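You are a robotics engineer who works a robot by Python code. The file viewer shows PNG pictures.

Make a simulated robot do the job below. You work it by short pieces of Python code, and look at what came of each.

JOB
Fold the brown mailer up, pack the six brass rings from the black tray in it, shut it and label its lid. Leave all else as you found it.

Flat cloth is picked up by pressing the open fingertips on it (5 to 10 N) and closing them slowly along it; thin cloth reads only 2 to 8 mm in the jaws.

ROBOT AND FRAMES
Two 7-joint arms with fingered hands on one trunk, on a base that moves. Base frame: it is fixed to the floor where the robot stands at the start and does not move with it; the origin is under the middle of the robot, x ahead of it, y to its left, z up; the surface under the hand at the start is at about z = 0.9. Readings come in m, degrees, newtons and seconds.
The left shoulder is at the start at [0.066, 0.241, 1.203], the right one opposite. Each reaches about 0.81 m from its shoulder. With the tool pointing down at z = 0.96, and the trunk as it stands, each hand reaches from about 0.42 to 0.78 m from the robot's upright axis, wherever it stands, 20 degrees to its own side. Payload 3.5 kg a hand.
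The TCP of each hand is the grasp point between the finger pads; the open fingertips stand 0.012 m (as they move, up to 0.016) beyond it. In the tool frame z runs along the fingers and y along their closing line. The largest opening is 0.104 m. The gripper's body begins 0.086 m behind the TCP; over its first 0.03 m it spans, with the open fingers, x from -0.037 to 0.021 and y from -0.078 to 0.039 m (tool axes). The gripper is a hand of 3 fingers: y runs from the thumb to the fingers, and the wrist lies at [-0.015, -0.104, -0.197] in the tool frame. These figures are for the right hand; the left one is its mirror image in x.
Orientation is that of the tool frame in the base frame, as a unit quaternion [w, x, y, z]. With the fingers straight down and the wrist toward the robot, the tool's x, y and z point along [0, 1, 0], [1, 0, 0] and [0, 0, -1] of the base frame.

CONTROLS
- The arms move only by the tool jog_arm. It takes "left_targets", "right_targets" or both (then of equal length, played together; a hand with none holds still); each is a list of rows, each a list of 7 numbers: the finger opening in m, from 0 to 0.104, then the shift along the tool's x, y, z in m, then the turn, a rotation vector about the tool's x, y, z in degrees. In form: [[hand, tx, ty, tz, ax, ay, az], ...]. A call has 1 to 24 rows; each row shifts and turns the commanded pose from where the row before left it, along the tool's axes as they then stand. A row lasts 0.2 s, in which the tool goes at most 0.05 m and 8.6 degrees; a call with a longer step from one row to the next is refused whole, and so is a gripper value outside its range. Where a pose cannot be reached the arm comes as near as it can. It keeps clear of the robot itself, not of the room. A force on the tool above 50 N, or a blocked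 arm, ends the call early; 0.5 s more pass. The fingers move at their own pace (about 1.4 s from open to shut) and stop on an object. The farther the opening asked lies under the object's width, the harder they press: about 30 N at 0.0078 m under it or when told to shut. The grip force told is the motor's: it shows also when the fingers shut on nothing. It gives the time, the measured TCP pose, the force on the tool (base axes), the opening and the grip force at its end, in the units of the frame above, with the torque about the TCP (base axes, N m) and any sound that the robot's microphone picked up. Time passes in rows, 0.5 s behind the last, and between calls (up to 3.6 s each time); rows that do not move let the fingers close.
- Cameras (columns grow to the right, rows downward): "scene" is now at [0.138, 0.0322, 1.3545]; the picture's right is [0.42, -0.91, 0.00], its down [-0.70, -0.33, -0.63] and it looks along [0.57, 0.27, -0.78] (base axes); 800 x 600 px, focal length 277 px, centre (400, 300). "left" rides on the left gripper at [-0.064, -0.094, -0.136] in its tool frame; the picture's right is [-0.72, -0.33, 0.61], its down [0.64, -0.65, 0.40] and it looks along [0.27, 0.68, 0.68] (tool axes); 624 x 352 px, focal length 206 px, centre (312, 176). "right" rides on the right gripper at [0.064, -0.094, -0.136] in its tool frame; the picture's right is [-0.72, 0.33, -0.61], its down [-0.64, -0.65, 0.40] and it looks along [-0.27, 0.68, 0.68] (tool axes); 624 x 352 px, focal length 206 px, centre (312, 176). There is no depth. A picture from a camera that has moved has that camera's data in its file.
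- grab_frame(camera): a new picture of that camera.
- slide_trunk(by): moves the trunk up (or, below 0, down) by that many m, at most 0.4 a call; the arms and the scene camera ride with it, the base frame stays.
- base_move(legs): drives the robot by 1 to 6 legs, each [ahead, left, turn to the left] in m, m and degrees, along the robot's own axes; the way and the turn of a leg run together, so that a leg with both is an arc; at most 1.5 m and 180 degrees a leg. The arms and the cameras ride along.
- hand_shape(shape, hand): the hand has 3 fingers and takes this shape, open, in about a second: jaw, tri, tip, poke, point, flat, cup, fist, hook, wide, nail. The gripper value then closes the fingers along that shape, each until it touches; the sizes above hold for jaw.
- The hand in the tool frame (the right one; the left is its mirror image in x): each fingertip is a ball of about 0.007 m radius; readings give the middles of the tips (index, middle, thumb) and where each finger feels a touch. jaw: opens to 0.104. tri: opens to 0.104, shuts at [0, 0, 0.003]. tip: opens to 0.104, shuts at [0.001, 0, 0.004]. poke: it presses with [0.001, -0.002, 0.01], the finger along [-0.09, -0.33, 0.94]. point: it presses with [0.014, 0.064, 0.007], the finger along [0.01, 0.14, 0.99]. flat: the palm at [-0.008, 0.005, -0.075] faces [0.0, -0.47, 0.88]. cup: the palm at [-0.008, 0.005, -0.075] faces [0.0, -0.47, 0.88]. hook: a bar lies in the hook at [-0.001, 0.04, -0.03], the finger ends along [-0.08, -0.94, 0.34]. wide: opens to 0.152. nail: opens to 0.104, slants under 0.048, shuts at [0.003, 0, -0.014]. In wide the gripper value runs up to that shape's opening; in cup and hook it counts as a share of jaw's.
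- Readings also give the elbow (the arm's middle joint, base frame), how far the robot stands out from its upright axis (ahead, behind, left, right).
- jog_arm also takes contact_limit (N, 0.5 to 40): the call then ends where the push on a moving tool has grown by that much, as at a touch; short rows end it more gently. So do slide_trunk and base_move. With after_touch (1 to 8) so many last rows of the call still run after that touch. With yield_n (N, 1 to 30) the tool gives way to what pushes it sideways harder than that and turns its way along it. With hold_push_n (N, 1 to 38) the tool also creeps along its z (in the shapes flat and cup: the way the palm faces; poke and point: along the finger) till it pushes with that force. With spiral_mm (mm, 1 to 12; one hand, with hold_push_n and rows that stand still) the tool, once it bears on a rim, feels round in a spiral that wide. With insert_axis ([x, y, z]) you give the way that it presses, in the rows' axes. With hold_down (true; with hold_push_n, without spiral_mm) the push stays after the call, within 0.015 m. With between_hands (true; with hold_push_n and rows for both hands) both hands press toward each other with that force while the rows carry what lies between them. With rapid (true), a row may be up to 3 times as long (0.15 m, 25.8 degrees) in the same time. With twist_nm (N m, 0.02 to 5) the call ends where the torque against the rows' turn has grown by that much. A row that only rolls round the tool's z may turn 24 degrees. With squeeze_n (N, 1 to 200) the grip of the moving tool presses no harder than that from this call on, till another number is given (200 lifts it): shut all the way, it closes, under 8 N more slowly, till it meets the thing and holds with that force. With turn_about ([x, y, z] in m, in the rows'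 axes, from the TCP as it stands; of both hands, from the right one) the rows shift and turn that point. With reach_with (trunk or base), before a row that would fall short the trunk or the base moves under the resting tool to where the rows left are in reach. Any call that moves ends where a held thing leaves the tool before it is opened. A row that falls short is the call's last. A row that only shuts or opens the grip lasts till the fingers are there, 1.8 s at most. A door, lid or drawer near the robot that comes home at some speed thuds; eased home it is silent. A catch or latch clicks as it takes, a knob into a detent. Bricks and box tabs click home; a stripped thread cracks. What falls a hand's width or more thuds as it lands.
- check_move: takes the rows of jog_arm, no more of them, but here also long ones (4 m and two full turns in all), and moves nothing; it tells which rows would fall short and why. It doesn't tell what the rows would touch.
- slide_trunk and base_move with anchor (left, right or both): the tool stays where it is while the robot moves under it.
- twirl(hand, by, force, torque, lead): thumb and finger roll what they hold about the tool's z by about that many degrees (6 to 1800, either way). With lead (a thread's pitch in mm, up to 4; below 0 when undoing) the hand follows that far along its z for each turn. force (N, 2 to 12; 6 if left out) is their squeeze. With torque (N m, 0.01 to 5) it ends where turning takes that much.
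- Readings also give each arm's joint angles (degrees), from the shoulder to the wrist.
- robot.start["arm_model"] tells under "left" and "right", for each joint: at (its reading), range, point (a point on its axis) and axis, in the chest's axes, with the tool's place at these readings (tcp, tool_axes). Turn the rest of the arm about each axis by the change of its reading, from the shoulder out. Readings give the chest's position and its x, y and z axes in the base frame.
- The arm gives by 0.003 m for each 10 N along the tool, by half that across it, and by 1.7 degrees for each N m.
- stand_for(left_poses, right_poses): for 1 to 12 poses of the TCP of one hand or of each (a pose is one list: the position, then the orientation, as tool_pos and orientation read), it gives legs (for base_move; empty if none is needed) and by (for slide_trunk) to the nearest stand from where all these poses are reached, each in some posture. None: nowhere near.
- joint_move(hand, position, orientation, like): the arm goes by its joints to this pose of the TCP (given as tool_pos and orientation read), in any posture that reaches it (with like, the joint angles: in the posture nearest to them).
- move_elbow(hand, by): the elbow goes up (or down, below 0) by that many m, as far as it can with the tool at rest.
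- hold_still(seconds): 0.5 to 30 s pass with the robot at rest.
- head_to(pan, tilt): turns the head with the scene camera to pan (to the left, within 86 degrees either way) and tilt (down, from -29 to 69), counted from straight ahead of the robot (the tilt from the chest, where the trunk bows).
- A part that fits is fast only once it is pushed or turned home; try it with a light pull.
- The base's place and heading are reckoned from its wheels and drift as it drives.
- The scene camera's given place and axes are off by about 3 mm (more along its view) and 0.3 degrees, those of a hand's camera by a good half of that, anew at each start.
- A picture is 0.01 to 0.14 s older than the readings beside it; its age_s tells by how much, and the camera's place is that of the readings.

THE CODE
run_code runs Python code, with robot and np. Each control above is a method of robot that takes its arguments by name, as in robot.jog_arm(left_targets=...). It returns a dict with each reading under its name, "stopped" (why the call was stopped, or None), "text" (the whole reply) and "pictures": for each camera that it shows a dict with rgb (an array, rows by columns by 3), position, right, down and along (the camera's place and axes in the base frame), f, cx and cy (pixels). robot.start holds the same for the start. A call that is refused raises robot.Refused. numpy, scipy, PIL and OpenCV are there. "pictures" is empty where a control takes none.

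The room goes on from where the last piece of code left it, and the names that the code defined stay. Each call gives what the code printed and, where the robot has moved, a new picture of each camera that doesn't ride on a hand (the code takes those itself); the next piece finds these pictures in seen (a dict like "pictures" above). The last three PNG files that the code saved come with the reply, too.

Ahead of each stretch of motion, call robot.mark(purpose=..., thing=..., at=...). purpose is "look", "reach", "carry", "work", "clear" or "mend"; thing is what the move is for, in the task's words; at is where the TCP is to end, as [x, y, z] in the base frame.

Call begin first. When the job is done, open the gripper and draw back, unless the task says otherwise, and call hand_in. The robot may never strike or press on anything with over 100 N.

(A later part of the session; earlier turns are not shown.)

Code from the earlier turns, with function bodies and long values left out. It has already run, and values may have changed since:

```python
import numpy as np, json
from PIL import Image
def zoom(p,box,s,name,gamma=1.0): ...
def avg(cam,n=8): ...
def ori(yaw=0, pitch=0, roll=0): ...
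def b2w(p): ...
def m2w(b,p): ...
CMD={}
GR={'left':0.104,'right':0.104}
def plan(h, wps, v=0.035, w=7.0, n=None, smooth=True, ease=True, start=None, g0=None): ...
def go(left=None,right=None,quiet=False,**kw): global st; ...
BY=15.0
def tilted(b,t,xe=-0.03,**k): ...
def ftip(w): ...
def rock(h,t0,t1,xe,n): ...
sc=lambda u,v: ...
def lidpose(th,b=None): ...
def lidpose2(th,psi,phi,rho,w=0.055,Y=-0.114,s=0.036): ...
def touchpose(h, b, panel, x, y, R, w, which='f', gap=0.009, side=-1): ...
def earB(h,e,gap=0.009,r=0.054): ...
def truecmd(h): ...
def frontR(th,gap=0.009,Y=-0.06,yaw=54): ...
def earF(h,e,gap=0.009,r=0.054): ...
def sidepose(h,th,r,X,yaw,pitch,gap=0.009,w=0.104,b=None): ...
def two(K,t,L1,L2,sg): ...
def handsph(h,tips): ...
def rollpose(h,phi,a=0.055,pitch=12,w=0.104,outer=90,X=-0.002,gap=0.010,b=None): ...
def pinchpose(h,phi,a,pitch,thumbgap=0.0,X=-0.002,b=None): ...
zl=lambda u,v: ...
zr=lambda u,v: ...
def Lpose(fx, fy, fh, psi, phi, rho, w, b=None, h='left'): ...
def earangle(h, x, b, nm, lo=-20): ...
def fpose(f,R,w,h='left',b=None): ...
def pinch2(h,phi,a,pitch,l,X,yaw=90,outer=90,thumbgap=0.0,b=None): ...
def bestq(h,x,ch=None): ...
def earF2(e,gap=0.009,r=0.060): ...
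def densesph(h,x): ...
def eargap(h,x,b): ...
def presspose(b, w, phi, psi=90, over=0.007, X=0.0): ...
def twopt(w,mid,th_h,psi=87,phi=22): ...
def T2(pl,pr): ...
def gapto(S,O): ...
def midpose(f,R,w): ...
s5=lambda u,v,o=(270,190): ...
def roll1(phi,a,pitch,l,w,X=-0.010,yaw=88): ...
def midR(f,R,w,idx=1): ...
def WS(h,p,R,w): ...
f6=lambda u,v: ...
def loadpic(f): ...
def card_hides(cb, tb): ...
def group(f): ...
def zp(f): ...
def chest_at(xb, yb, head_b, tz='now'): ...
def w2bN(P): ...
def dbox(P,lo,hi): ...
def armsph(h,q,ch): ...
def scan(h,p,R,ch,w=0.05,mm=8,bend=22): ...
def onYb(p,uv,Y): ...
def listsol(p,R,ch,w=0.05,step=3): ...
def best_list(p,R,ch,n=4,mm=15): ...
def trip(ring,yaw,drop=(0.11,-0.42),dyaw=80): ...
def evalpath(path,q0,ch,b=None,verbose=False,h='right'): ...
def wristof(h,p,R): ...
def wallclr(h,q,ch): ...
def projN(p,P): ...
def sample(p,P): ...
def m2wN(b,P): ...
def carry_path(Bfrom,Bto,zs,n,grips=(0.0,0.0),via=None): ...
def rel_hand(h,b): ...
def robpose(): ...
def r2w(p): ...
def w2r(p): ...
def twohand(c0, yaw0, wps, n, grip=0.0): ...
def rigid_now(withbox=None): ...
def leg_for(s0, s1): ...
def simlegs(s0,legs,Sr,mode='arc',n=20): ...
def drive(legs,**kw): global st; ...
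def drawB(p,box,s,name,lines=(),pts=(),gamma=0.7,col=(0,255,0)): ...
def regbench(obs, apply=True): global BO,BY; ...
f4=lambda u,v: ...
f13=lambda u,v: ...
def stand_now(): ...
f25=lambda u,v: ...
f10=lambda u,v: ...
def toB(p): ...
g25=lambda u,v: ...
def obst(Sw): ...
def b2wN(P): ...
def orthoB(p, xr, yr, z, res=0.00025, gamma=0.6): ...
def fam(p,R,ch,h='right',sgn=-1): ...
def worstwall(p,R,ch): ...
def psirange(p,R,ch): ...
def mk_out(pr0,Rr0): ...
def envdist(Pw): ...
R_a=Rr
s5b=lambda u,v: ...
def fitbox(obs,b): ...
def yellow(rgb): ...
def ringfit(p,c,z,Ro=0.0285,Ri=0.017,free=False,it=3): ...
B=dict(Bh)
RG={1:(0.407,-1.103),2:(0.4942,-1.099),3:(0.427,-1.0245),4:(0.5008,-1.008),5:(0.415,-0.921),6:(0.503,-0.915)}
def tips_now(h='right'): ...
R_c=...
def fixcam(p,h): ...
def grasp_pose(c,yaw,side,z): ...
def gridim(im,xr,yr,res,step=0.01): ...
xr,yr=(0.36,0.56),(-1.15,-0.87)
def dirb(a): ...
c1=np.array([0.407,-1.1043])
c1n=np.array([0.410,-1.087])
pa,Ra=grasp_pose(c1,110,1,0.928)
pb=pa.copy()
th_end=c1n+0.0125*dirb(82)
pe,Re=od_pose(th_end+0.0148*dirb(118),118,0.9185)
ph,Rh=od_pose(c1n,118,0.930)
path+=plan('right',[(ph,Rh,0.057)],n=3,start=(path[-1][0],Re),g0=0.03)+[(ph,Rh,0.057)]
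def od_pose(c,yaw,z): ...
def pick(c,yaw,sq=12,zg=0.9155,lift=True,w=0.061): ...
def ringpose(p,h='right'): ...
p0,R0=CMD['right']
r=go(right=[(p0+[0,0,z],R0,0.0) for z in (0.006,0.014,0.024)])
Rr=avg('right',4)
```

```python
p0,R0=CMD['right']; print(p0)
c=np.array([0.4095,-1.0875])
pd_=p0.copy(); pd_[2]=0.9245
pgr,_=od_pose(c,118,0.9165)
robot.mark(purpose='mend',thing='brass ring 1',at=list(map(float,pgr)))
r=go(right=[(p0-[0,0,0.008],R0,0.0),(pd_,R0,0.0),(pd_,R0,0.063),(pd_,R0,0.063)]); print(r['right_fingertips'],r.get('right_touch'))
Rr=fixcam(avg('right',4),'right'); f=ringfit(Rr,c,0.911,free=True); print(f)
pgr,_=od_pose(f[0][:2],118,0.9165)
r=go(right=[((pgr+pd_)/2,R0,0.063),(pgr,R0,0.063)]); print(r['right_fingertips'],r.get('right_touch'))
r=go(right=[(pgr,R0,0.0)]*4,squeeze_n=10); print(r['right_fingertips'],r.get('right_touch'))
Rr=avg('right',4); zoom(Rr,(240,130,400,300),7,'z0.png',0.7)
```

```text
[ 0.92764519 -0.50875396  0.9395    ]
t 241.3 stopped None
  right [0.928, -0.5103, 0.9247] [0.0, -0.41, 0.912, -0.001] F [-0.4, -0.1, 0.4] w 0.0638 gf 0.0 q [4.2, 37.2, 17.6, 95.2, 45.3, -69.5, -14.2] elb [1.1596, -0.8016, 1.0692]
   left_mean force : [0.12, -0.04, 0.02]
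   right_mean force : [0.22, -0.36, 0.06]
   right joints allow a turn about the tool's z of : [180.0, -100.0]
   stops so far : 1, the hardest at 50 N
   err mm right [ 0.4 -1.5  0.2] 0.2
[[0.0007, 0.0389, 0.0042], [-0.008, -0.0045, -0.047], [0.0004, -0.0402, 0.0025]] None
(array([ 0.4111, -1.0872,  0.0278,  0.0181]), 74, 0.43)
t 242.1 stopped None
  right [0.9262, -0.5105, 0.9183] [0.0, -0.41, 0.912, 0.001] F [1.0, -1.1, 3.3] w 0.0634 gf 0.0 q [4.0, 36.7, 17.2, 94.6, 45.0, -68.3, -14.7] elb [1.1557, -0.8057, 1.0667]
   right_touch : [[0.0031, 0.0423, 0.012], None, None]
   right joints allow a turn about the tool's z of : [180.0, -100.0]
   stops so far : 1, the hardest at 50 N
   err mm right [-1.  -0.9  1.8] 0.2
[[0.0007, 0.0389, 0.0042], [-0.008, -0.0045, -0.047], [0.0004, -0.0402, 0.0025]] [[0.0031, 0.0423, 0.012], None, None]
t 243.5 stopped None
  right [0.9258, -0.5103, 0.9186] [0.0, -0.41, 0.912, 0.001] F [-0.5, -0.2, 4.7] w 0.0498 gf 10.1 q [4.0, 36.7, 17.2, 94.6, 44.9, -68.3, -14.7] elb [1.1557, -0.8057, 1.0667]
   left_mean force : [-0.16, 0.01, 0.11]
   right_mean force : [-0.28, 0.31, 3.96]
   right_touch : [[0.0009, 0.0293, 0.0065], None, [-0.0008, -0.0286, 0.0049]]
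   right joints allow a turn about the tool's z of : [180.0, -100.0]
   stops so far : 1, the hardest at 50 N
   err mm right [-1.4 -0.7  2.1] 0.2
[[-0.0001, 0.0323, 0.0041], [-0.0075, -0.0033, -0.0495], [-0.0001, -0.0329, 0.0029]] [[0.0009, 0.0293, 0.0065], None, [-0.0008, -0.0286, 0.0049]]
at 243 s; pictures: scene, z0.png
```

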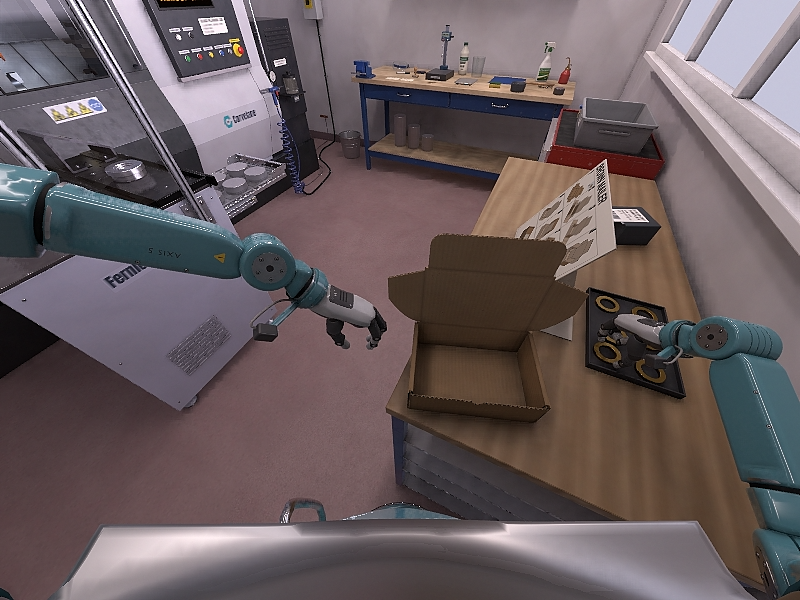

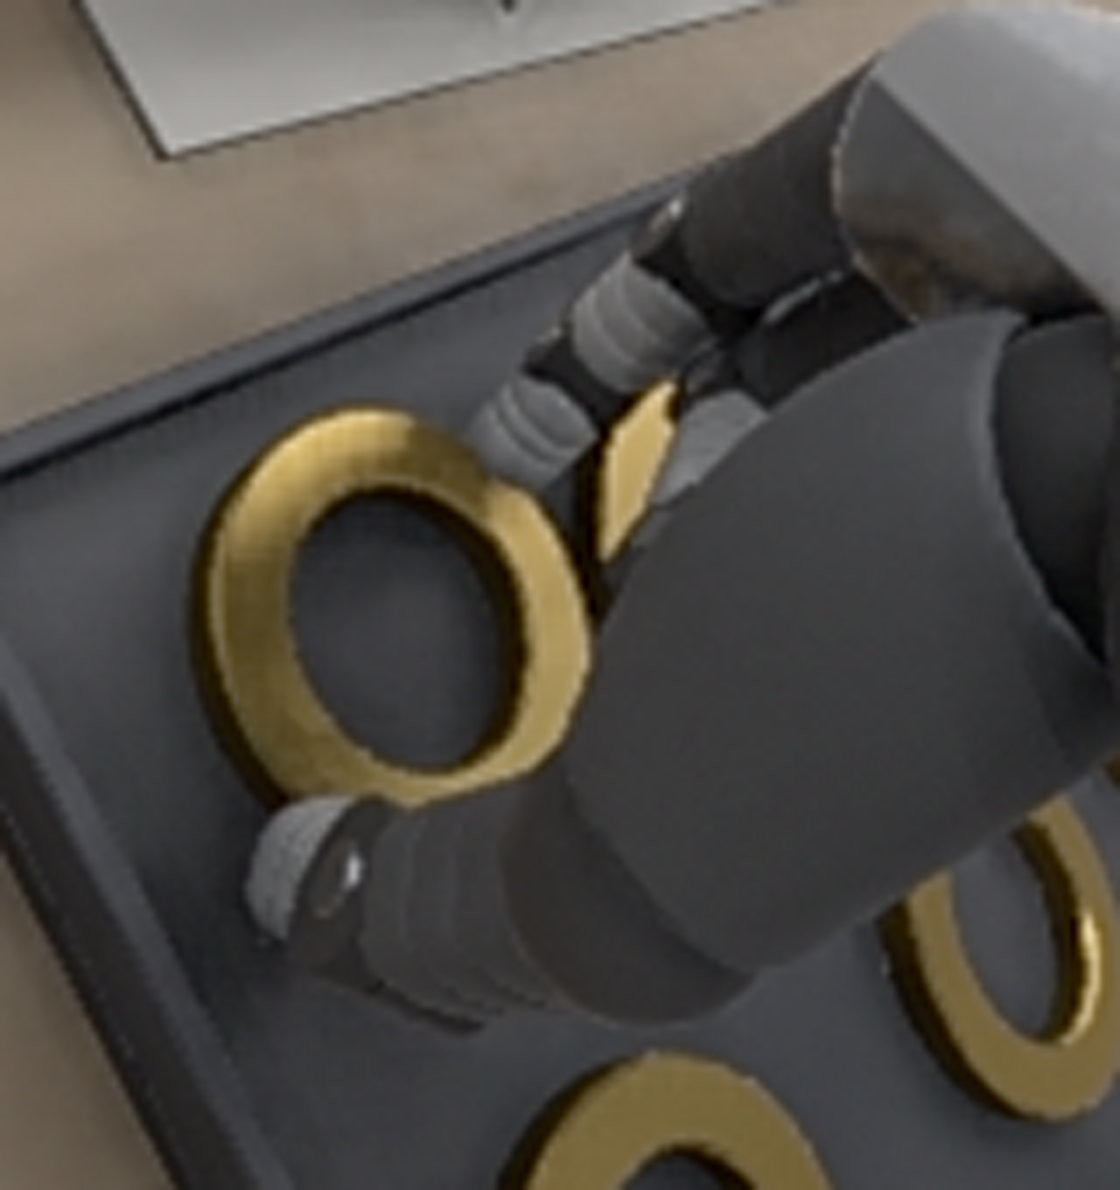

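```python
p0,R0=CMD['right']
r=go(right=[(p0+[0,0,z],R0,0.0) for z in (0.004,0.009,0.016)]); print(r['right_fingertips'],r.get('right_touch'))
Rr=avg('right',4); zoom(Rr,(240,130,400,300),7,'z0.png',0.7)
for z in [0.911,0.920,0.925]: print(z,ringfit(fixcam(Rr,'right'),RG[1],z,free=True))
```

```text
t 244.9 stopped stopped in row 3 (right hand): the held thing left the tool; the commanded pose is now the measured one
  right [0.9275, -0.5102, 0.9326] [0.001, -0.41, 0.912, 0.0] F [-0.9, 0.0, -0.9] w 0.0189 gf 0.1 q [4.3, 37.7, 17.7, 96.3, 45.5, -70.5, -13.4] elb [1.1556, -0.8008, 1.0729]
   right joints allow a turn about the tool's z of : [190.0, -100.0]
   stops so far : 1, the hardest at 50 N
   stopped in row 3 (right hand) : the held thing left the tool; the commanded pose is now the measured one
   err mm right [0. 0. 0.] 0.0
[[0.0, 0.0174, 0.003], [-0.0079, -0.0042, -0.0471], [-0.0002, -0.0183, 0.0027]] None
0.911 (array([ 0.4102, -1.0895,  0.0281,  0.0183]), 59, 0.35)
0.92 (array([ 0.4095, -1.0958,  0.0265,  0.0172]), 54, 0.33)
0.925 (array([ 0.4089, -1.0994,  0.0257,  0.0165]), 36, 0.21)
at 245 s; pictures: scene, z0.png
```

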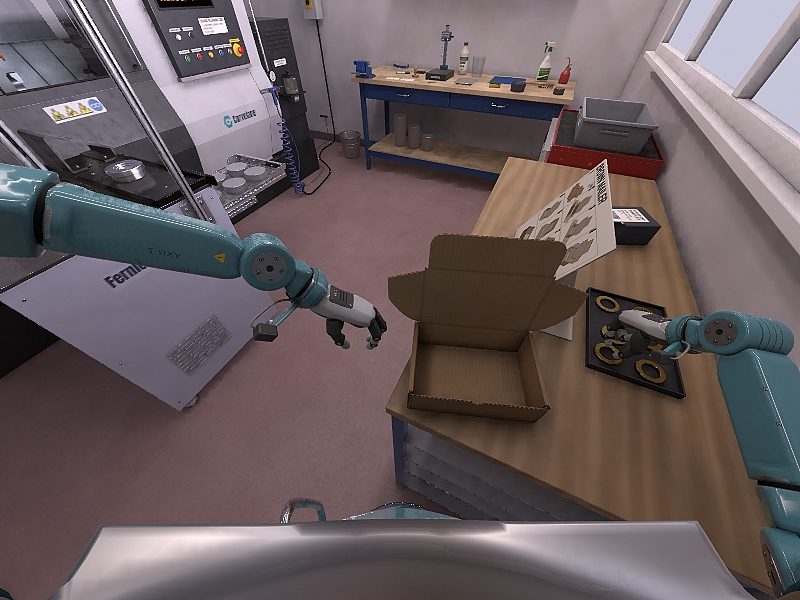

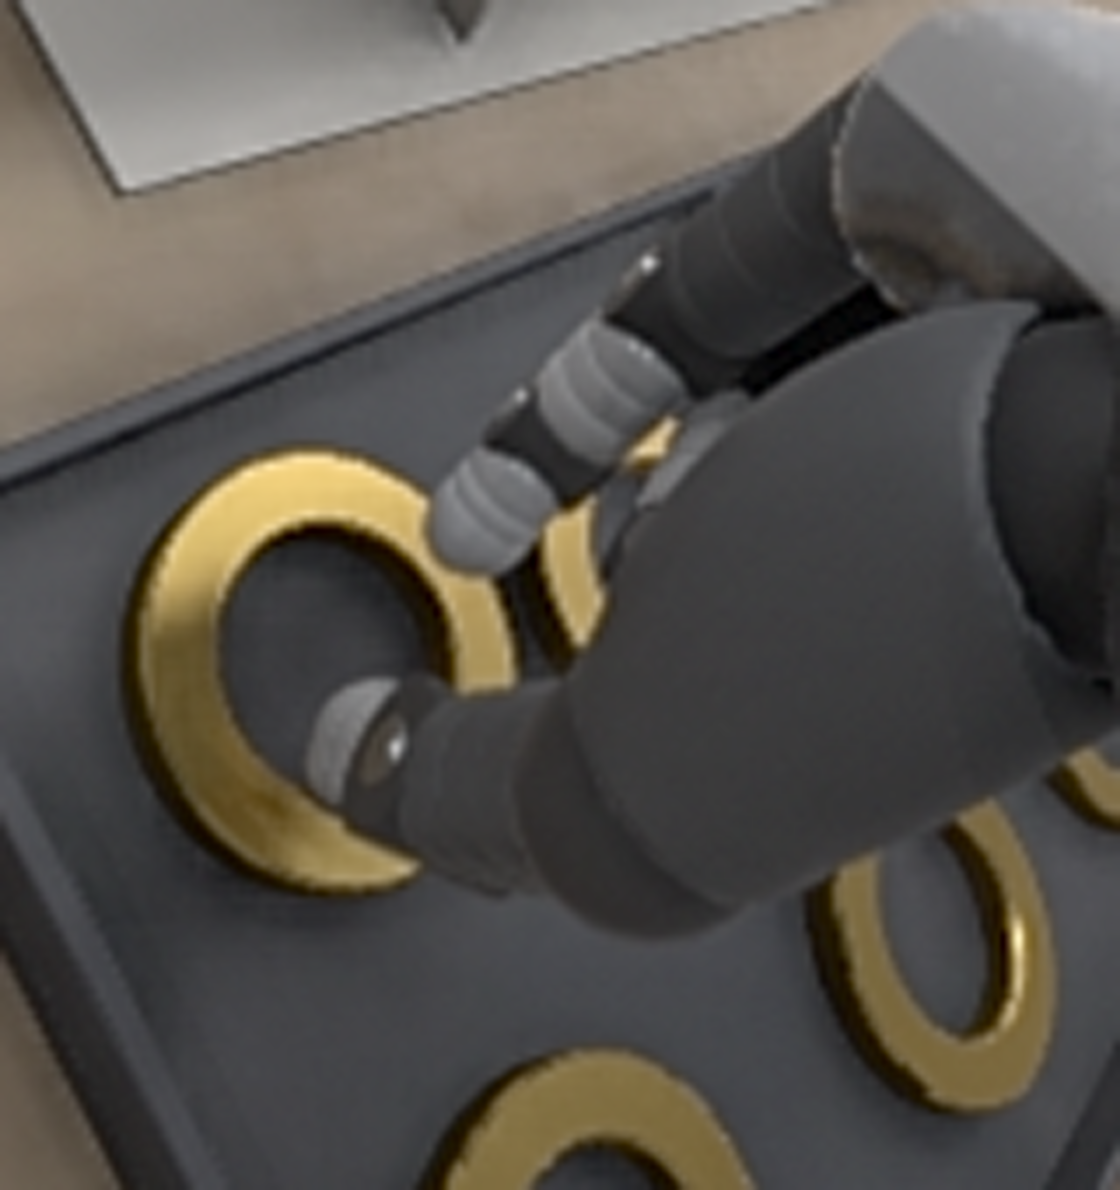

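```python
truecmd('right')
WN=0.041
ph,Rh=od_pose((0.4102,-1.0895),118,0.927)
r=go(right=[(ph,Rh,WN)]*2,quiet=True)
Rr=fixcam(avg('right',4),'right'); f=ringfit(Rr,(0.4102,-1.0895),0.911,free=True); print(f, r['right_fingertips'])
RG[1]=tuple(f[0][:2])
def nailgrip(c,yaw,sq=14,push=3):
    p,R=od_pose(c,yaw,0.9215)
    r=go(right=[(p+[0,0,0.002],R,WN),(p,R,WN)]+[(p,R,WN)],hold_push_n=push,squeeze_n=sq); print(r['right_fingertips'],r.get('right_touch'))
    return r
pgr,Rg=od_pose(RG[1],118,0.9215)
r=go(right=[(pgr+[0,0,0.002],Rg,WN),(pgr-[0,0,0.002],Rg,WN),(pgr-[0,0,0.005],Rg,WN)],contact_limit=3); print(r['right_fingertips'],r.get('right_touch'))
Rr=avg('right',4); zoom(Rr,(240,130,400,300),7,'z0.png',0.7)
```

```text
(array([ 0.4093, -1.0917,  0.0278,  0.0181]), 65, 0.46) [[-0.0001, 0.028, 0.0044], [-0.0079, -0.0042, -0.0471], [-0.0004, -0.028, 0.003]]
t 247.5 stopped stopped in row 3 (right hand): the force on the tool changed by as much as was asked; the commanded pose now lies on the row's line, as far along as the tool got
  right [0.9274, -0.5137, 0.9243] [0.001, -0.41, 0.912, 0.0] F [0.6, 0.2, 1.2] w 0.0421 gf 0.1 q [3.6, 37.1, 17.5, 96.2, 45.0, -69.5, -13.6] elb [1.1567, -0.8033, 1.0695]
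   right_touch : [[0.0008, 0.0258, 0.01], None, [0.0001, -0.0266, 0.0097]]
   right joints allow a turn about the tool's z of : [180.0, -100.0]
   stops so far : 1, the hardest at 50 N
   stopped in row 3 (right hand) : the force on the tool changed by as much as was asked; the commanded pose now lies on the row's line, as far along as the tool got
   err mm right [0. 0. 0.] 0.0
[[0.0014, 0.0265, 0.0036], [-0.0079, -0.0042, -0.0471], [-0.0004, -0.028, 0.003]] [[0.0008, 0.0258, 0.01], None, [0.0001, -0.0266, 0.0097]]
at 247 s; pictures: scene, z0.png
```

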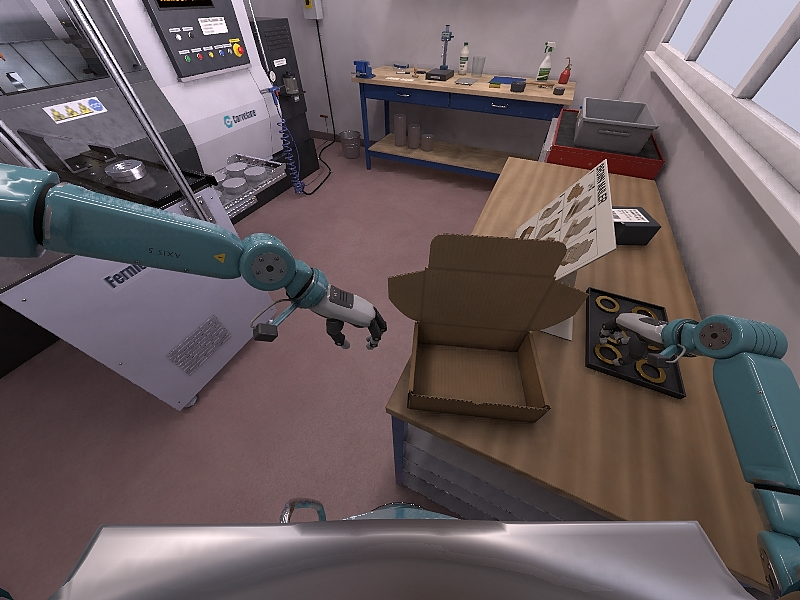

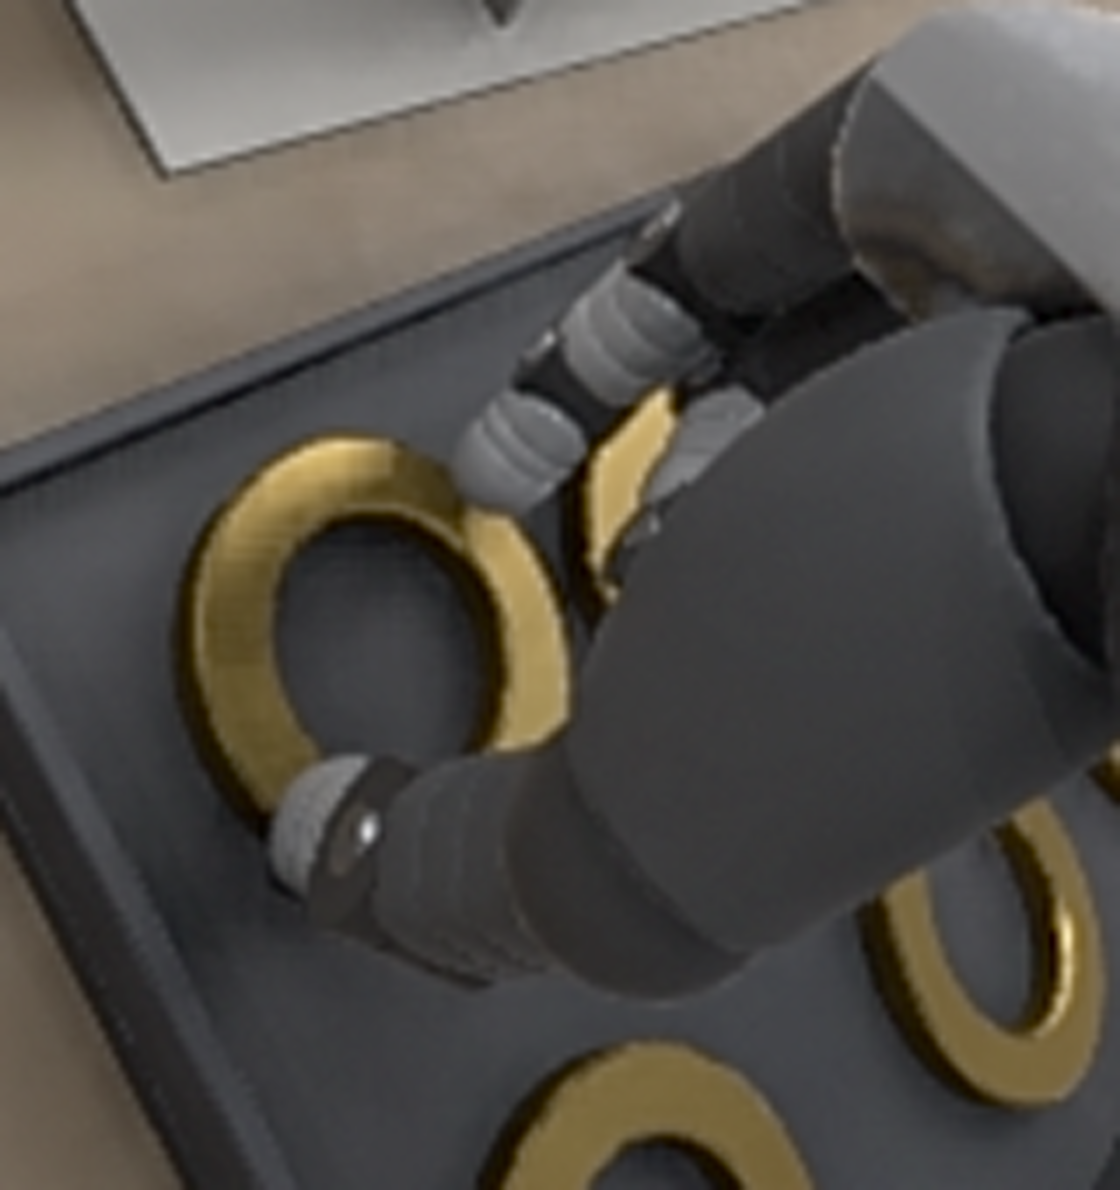

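```python
truecmd('right'); p0,R0=CMD['right']
r=go(right=[(p0,R0,WN),(p0,R0,0.0),(p0,R0,0.0),(p0,R0,0.0),(p0,R0,0.0)],hold_push_n=4,squeeze_n=12); print(r['right_fingertips'],r.get('right_touch'))
truecmd('right'); p0,R0=CMD['right']; print(p0)
if r['right_gripper_width']>0.028:
    r=go(right=[(p0+[0,0,z],R0,0.0) for z in (0.004,0.010,0.018)]); print(r['right_fingertips'],r.get('right_touch'))
Rr=avg('right',4); zoom(Rr,(240,130,400,300),7,'z0.png',0.7)
for z in [0.911,0.922,0.926,0.930]: print(z,ringfit(fixcam(Rr,'right'),RG[1],z,free=True))
```

```text
t 249.5 stopped stopped in row 5 (right hand): the held thing left the tool; the commanded pose is now the measured one
  right [0.927, -0.515, 0.9222] [0.001, -0.41, 0.912, 0.0] F [-0.6, -0.6, 1.2] w 0.0188 gf 8.6 q [3.4, 37.0, 17.5, 96.2, 45.0, -69.4, -13.6] elb [1.158, -0.8064, 1.0708]
   left_mean force : [0.2, 0.0, -0.15]
   right_mean force : [-0.44, 0.12, 3.67]
   right_touch : [[0.0013, 0.0092, 0.0089], None, None]
   right joints allow a turn about the tool's z of : [190.0, -100.0]
   stops so far : 1, the hardest at 50 N
   stopped in row 5 (right hand) : the held thing left the tool; the commanded pose is now the measured one
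   err mm right [0. 0. 0.] 0.0
[[0.0008, 0.01, 0.0024], [-0.0078, -0.0028, -0.0534], [0.0012, -0.0119, 0.0001]] [[0.0013, 0.0092, 0.0089], None, None]
[ 0.92690925 -0.51372559  0.92302856]
0.911 (array([ 0.4185, -1.1029,  0.0279,  0.0183]), 66, 0.31)
0.922 None
0.926 None
0.93 None
at 250 s; pictures: scene, z0.png
```

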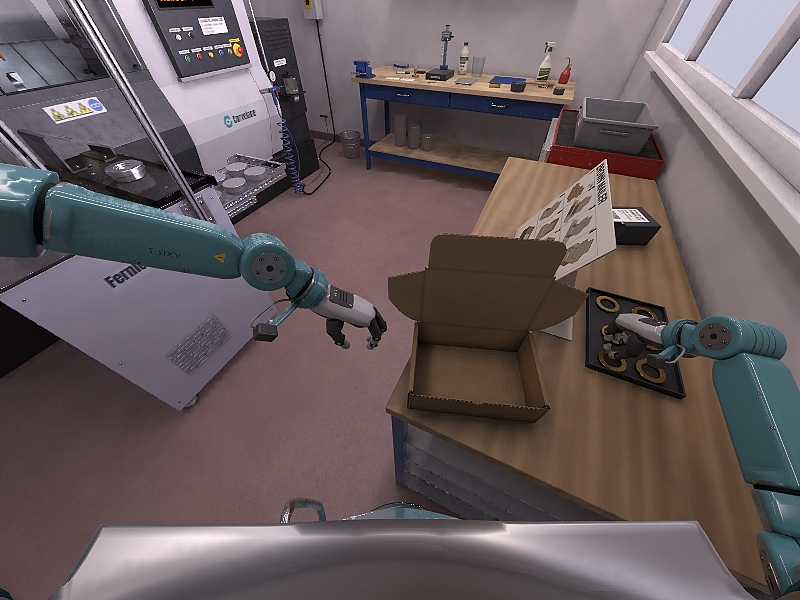

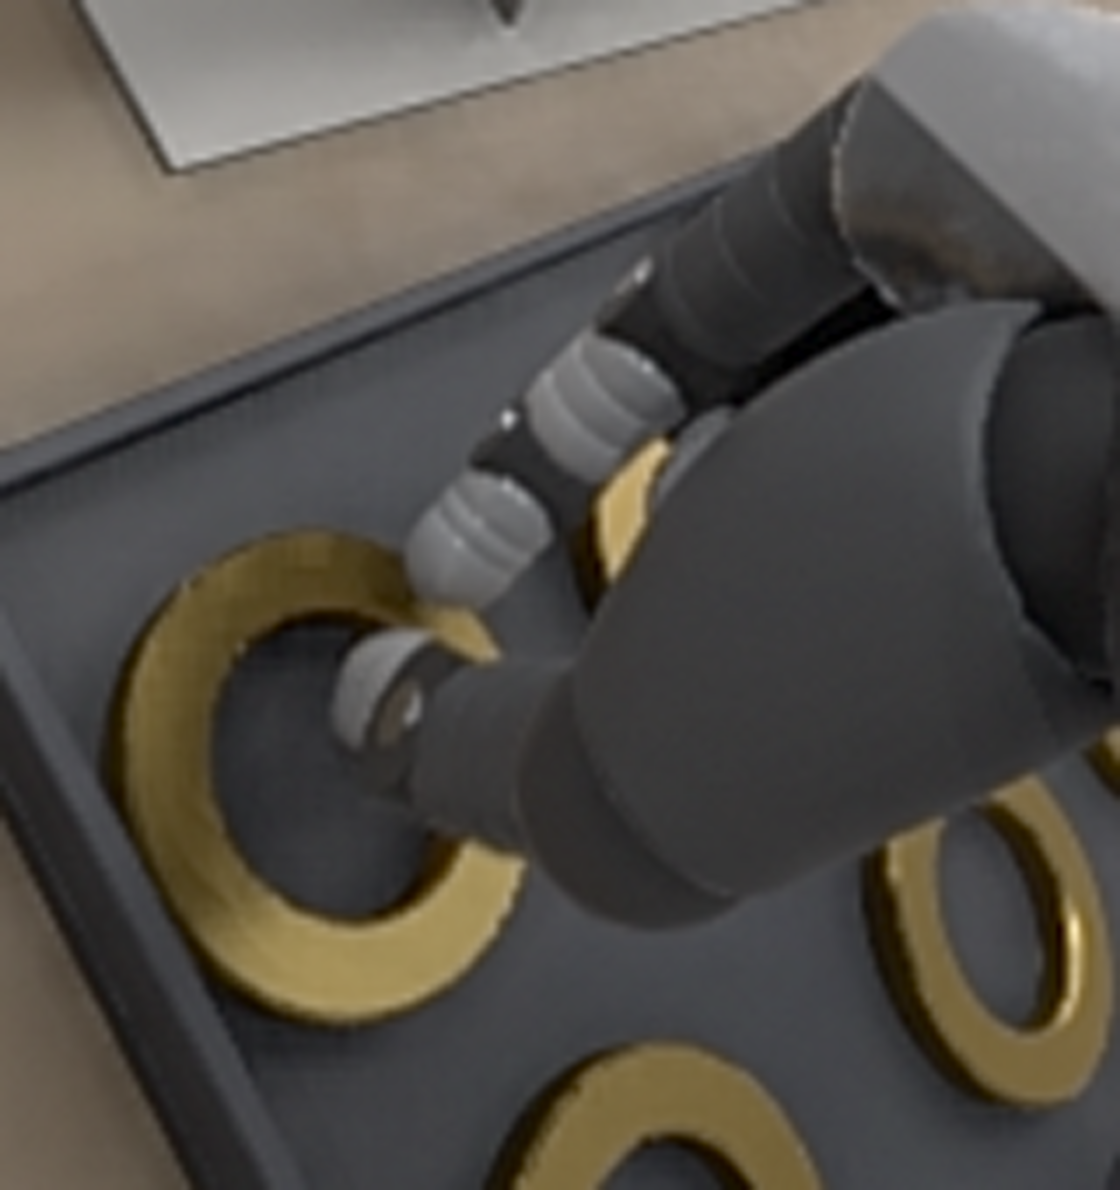

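```python
truecmd('right'); p0,R0=CMD['right']
def nail_pose(c,yaw,side,z,fwd=0.003,pitch=0):
    xy=np.array(c[:2])+(side*0.0229+fwd)*dirb(yaw); R=ori(BY+yaw,pitch,0)
    mid=b2w([xy[0],xy[1],z+0.014])   # middle between the tips
    return mid-R@np.array([0.0027,-0.0005,-0.014]),R
RG[1]=(0.4185,-1.1029)
ph,Rh=nail_pose(RG[1],118,1,0.932)
robot.mark(purpose='mend',thing='brass ring 1',at=list(map(float,ph-[0,0,0.03])))
r=go(right=[(p0+[0,0,0.004],R0,0.026),(ph,Rh,0.03)],quiet=True)
r=robot.hand_shape(shape='nail',hand='right'); st=r; GR['right']=r['right_gripper_width']
truecmd('right')
ph,Rh=nail_pose(RG[1],118,1,0.932); ph2,Rh2=nail_pose(RG[1],118,1,0.912,pitch=-3)
r=go(right=[(ph,Rh,0.020)]*3+plan('right',[(ph2,Rh2,0.020)],n=4,start=(ph,Rh),g0=0.02)); print(r['right_fingertips'])
Rr=fixcam(avg('right',4),'right'); f=ringfit(Rr,RG[1],0.912,free=True); print(f,ringfit(Rr,RG[2],0.912,free=True))
zoom(Rr,(220,130,400,300),6,'z0.png',0.7)
```

```text
t 255.2 stopped None
  right [0.9227, -0.5024, 0.9118] [0.009, -0.413, 0.91, -0.024] F [-0.5, 0.2, -0.2] w 0.0229 gf 0.9 q [8.0, 37.9, 13.8, 90.2, 44.8, -70.1, -14.7] elb [1.1486, -0.7903, 1.0741]
   right joints allow a turn about the tool's z of : [160.0, -80.0]
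   stops so far : 1, the hardest at 50 N
   err mm right [ 0.1  1.3 -0.2] 0.4
[[0.0036, 0.0169, -0.0139], [-0.0093, -0.0041, -0.0471], [0.0026, -0.0198, -0.0155]]
(array([ 0.4182, -1.1086,  0.0274,  0.0179]), 49, 0.27) (array([ 0.4917, -1.101 ,  0.028 ,  0.018 ]), 64, 0.42)
at 255 s; pictures: scene, z0.png
```

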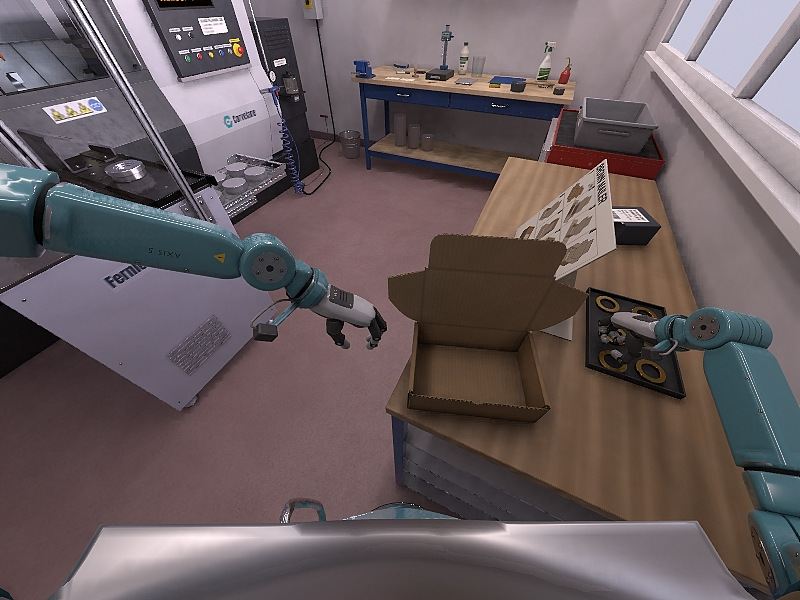

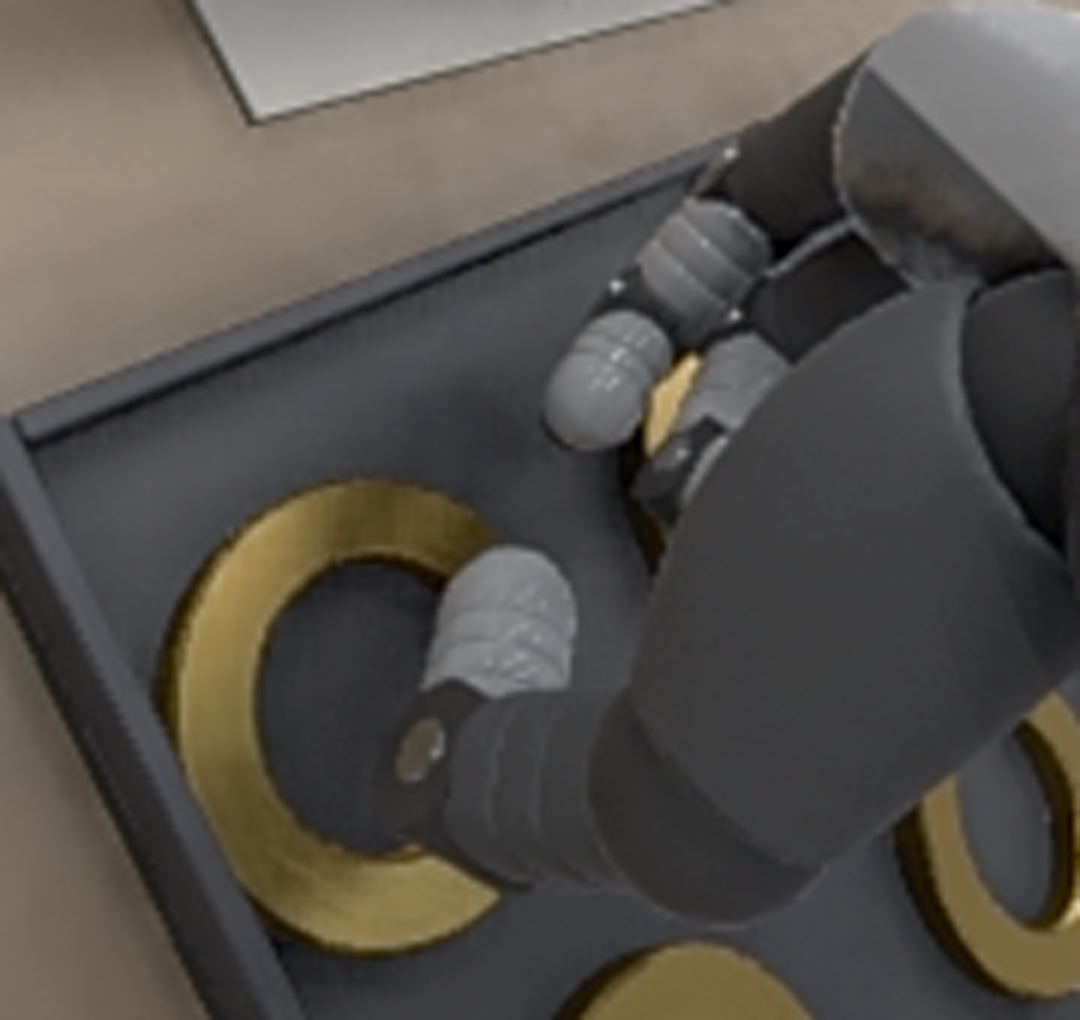

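```python
RG[1]=(0.4182,-1.1086)
pg,Rg=nail_pose(RG[1],118,1,0.900,pitch=-3)
r=go(right=[(pg+[0,0,z],Rg,0.020) for z in (0.011,0.006,0.001,-0.004)],contact_limit=3); print(r['right_fingertips'],r.get('right_touch'))
Rr=avg('right',4); zoom(Rr,(220,130,400,300),6,'z0.png',0.7)
```

```text
t 256.8 stopped stopped in row 4 (right hand): the force on the tool changed by as much as was asked; the commanded pose now lies on the row's line, as far along as the tool got
  right [0.9231, -0.5094, 0.8997] [0.009, -0.414, 0.91, -0.023] F [1.0, -0.3, 2.3] w 0.0197 gf 0.1 q [6.7, 37.1, 13.8, 90.0, 44.5, -68.4, -15.2] elb [1.149, -0.7971, 1.0724]
   right_touch : [[0.0054, 0.0217, -0.0068], None, None]
   right joints allow a turn about the tool's z of : [160.0, -80.0]
   stops so far : 1, the hardest at 50 N
   stopped in row 4 (right hand) : the force on the tool changed by as much as was asked; the commanded pose now lies on the row's line, as far along as the tool got
   err mm right [0. 0. 0.] 0.0
[[0.0025, 0.0166, -0.0141], [-0.0093, -0.0041, -0.0471], [0.0014, -0.0185, -0.0148]] [[0.0054, 0.0217, -0.0068], None, None]
at 257 s; pictures: scene, z0.png
```

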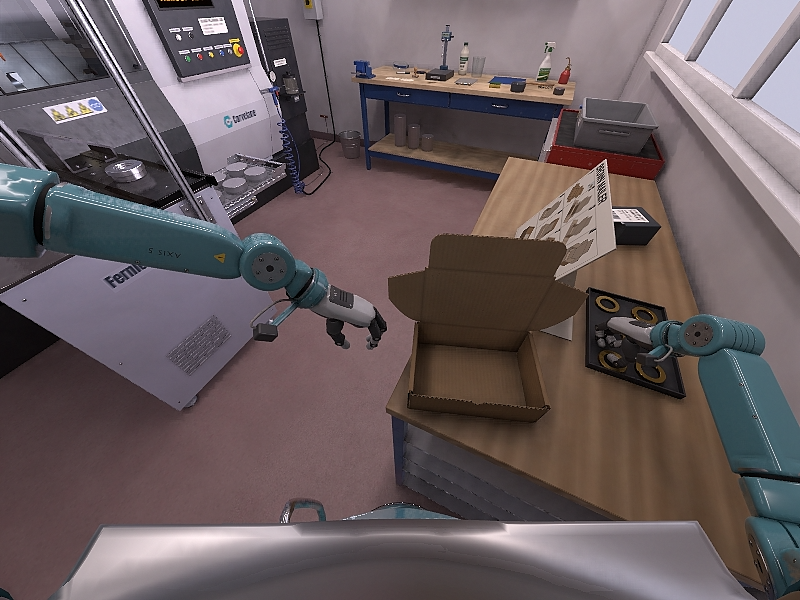

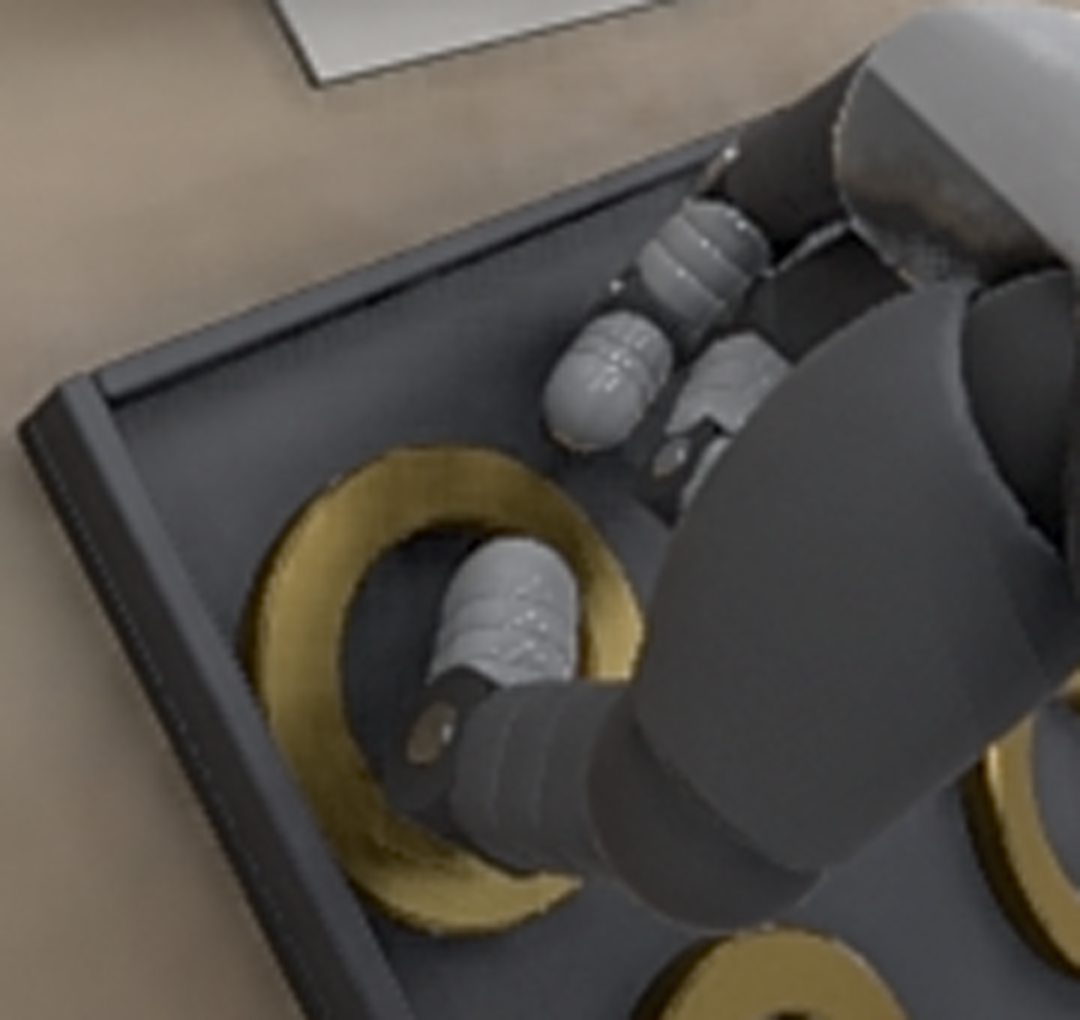

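```python
truecmd('right'); p0,R0=CMD['right']
idx=np.array([0.0025,0.0166,-0.0141]); R1=ori(BY+118,0,0); p1=p0+R0@idx-R1@idx
robot.mark(purpose='carry',thing='brass ring 1',at=list(map(float,m2w(B,[0.0,0.06,0.0]))))
r=go(right=[(p1,R1,0.020)]*2,hold_push_n=3); print(r['right_fingertips'],r.get('right_touch'))
truecmd('right')
r=go(right=[(*CMD['right'],0.0)]*3,hold_push_n=3,squeeze_n=6); print(r['right_fingertips'],r.get('right_touch'))
Rr=avg('right',4); zoom(Rr,(220,130,400,300),6,'z0.png',0.7)
```

```text
t 257.8 stopped None
  right [0.9226, -0.5089, 0.8996] [0.001, -0.409, 0.913, -0.005] F [-1.4, 1.2, 3.2] w 0.0202 gf 0.0 q [4.9, 36.2, 15.2, 91.3, 44.5, -65.9, -15.4] elb [1.1513, -0.8041, 1.0672]
   right_touch : [[0.0061, 0.0139, -0.0062], None, [-0.0003, -0.0448, -0.013]]
   right joints allow a turn about the tool's z of : [170.0, -90.0]
   stops so far : 1, the hardest at 50 N
   err mm right [0. 0. 0.] 0.0
[[0.0021, 0.0175, -0.013], [-0.0093, -0.0041, -0.0471], [0.0014, -0.0185, -0.0148]] [[0.0061, 0.0139, -0.0062], None, [-0.0003, -0.0448, -0.013]]
t 260.1 stopped None
  right [0.9243, -0.509, 0.8982] [0.001, -0.409, 0.913, -0.005] F [1.4, -0.1, 2.9] w 0.0048 gf 6.0 q [4.7, 36.2, 15.3, 91.4, 44.5, -65.9, -15.5] elb [1.151, -0.8052, 1.0681]
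   left_mean force : [-0.05, 0.18, 0.06]
   right_mean force : [1.41, -0.65, 3.5]
   right_touch : [[0.0018, 0.0025, -0.0099], None, [0.003, -0.0085, -0.0122]]
   right joints allow a turn about the tool's z of : [170.0, -90.0]
   stops so far : 1, the hardest at 50 N
   err mm right [0. 0. 0.] 0.0
[[0.0041, 0.0066, -0.0137], [-0.0088, -0.0027, -0.0565], [0.003, -0.0136, -0.0157]] [[0.0018, 0.0025, -0.0099], None, [0.003, -0.0085, -0.0122]]
at 260 s; pictures: scene, z0.png
```

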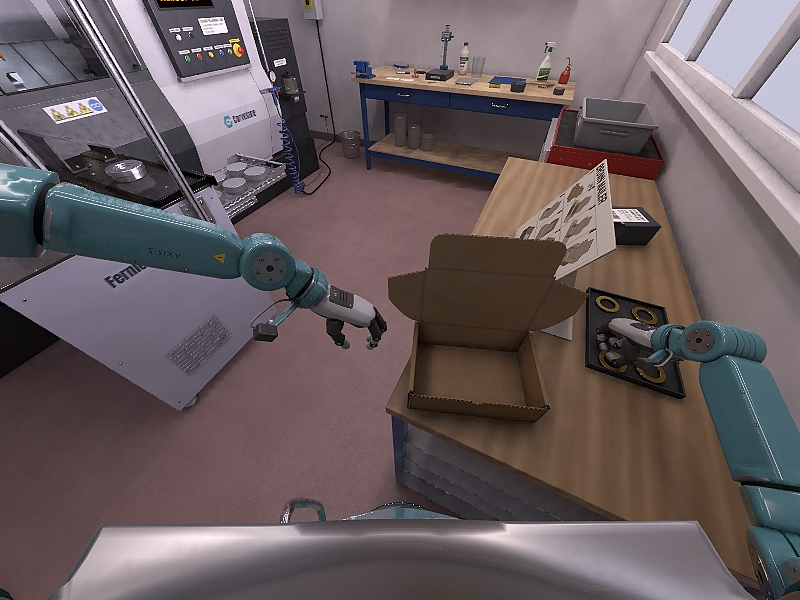

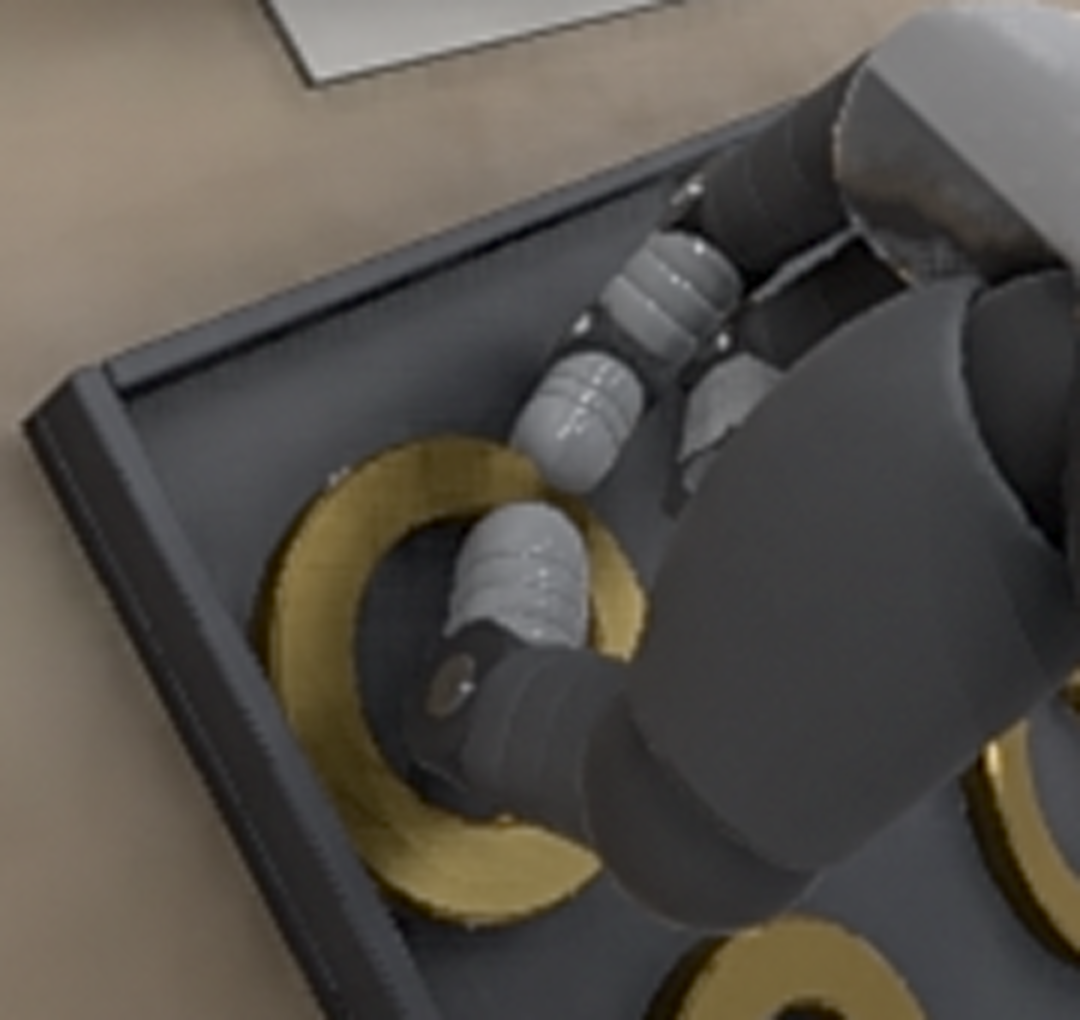

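```python
truecmd('right'); p0,R0=CMD['right']; print(p0)
r=go(right=[(p0+[0,0,z],R0,0.0) for z in (0.005,0.011,0.018)]); print(r['right_fingertips'],r.get('right_touch'))
Rr=avg('right',4); zoom(Rr,(220,130,400,300),6,'z0.png',0.7)
for z in [0.912,0.920,0.925,0.93]: print(z,ringfit(fixcam(Rr,'right'),RG[1],z,free=True))
```

```text
[ 0.92371272 -0.50850827  0.89800397]
t 261.2 stopped None
  right [0.9244, -0.5089, 0.9159] [0.001, -0.408, 0.913, -0.005] F [0.8, -0.3, -0.9] w 0.0035 gf 5.8 q [4.7, 37.2, 16.0, 93.6, 45.0, -68.1, -14.0] elb [1.1569, -0.8011, 1.07]
   right_touch : [[0.0012, 0.0019, -0.0085], None, [0.0006, -0.0078, -0.009]]
   right joints allow a turn about the tool's z of : [180.0, -90.0]
   stops so far : 1, the hardest at 50 N
   err mm right [ 0.7 -0.4 -0.1] 0.1
[[0.0037, 0.007, -0.0125], [-0.0092, -0.0033, -0.0578], [0.003, -0.0136, -0.0157]] [[0.0012, 0.0019, -0.0085], None, [0.0006, -0.0078, -0.009]]
0.912 (array([ 0.419 , -1.1026,  0.0292,  0.0191]), 59, 1.05)
0.92 (array([ 0.4175, -1.108 ,  0.0275,  0.0179]), 57, 0.81)
0.925 (array([ 0.4167, -1.1112,  0.0266,  0.0172]), 52, 0.77)
0.93 (array([ 0.4157, -1.1139,  0.0256,  0.0164]), 38, 0.74)
at 261 s; pictures: scene, z0.png
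```

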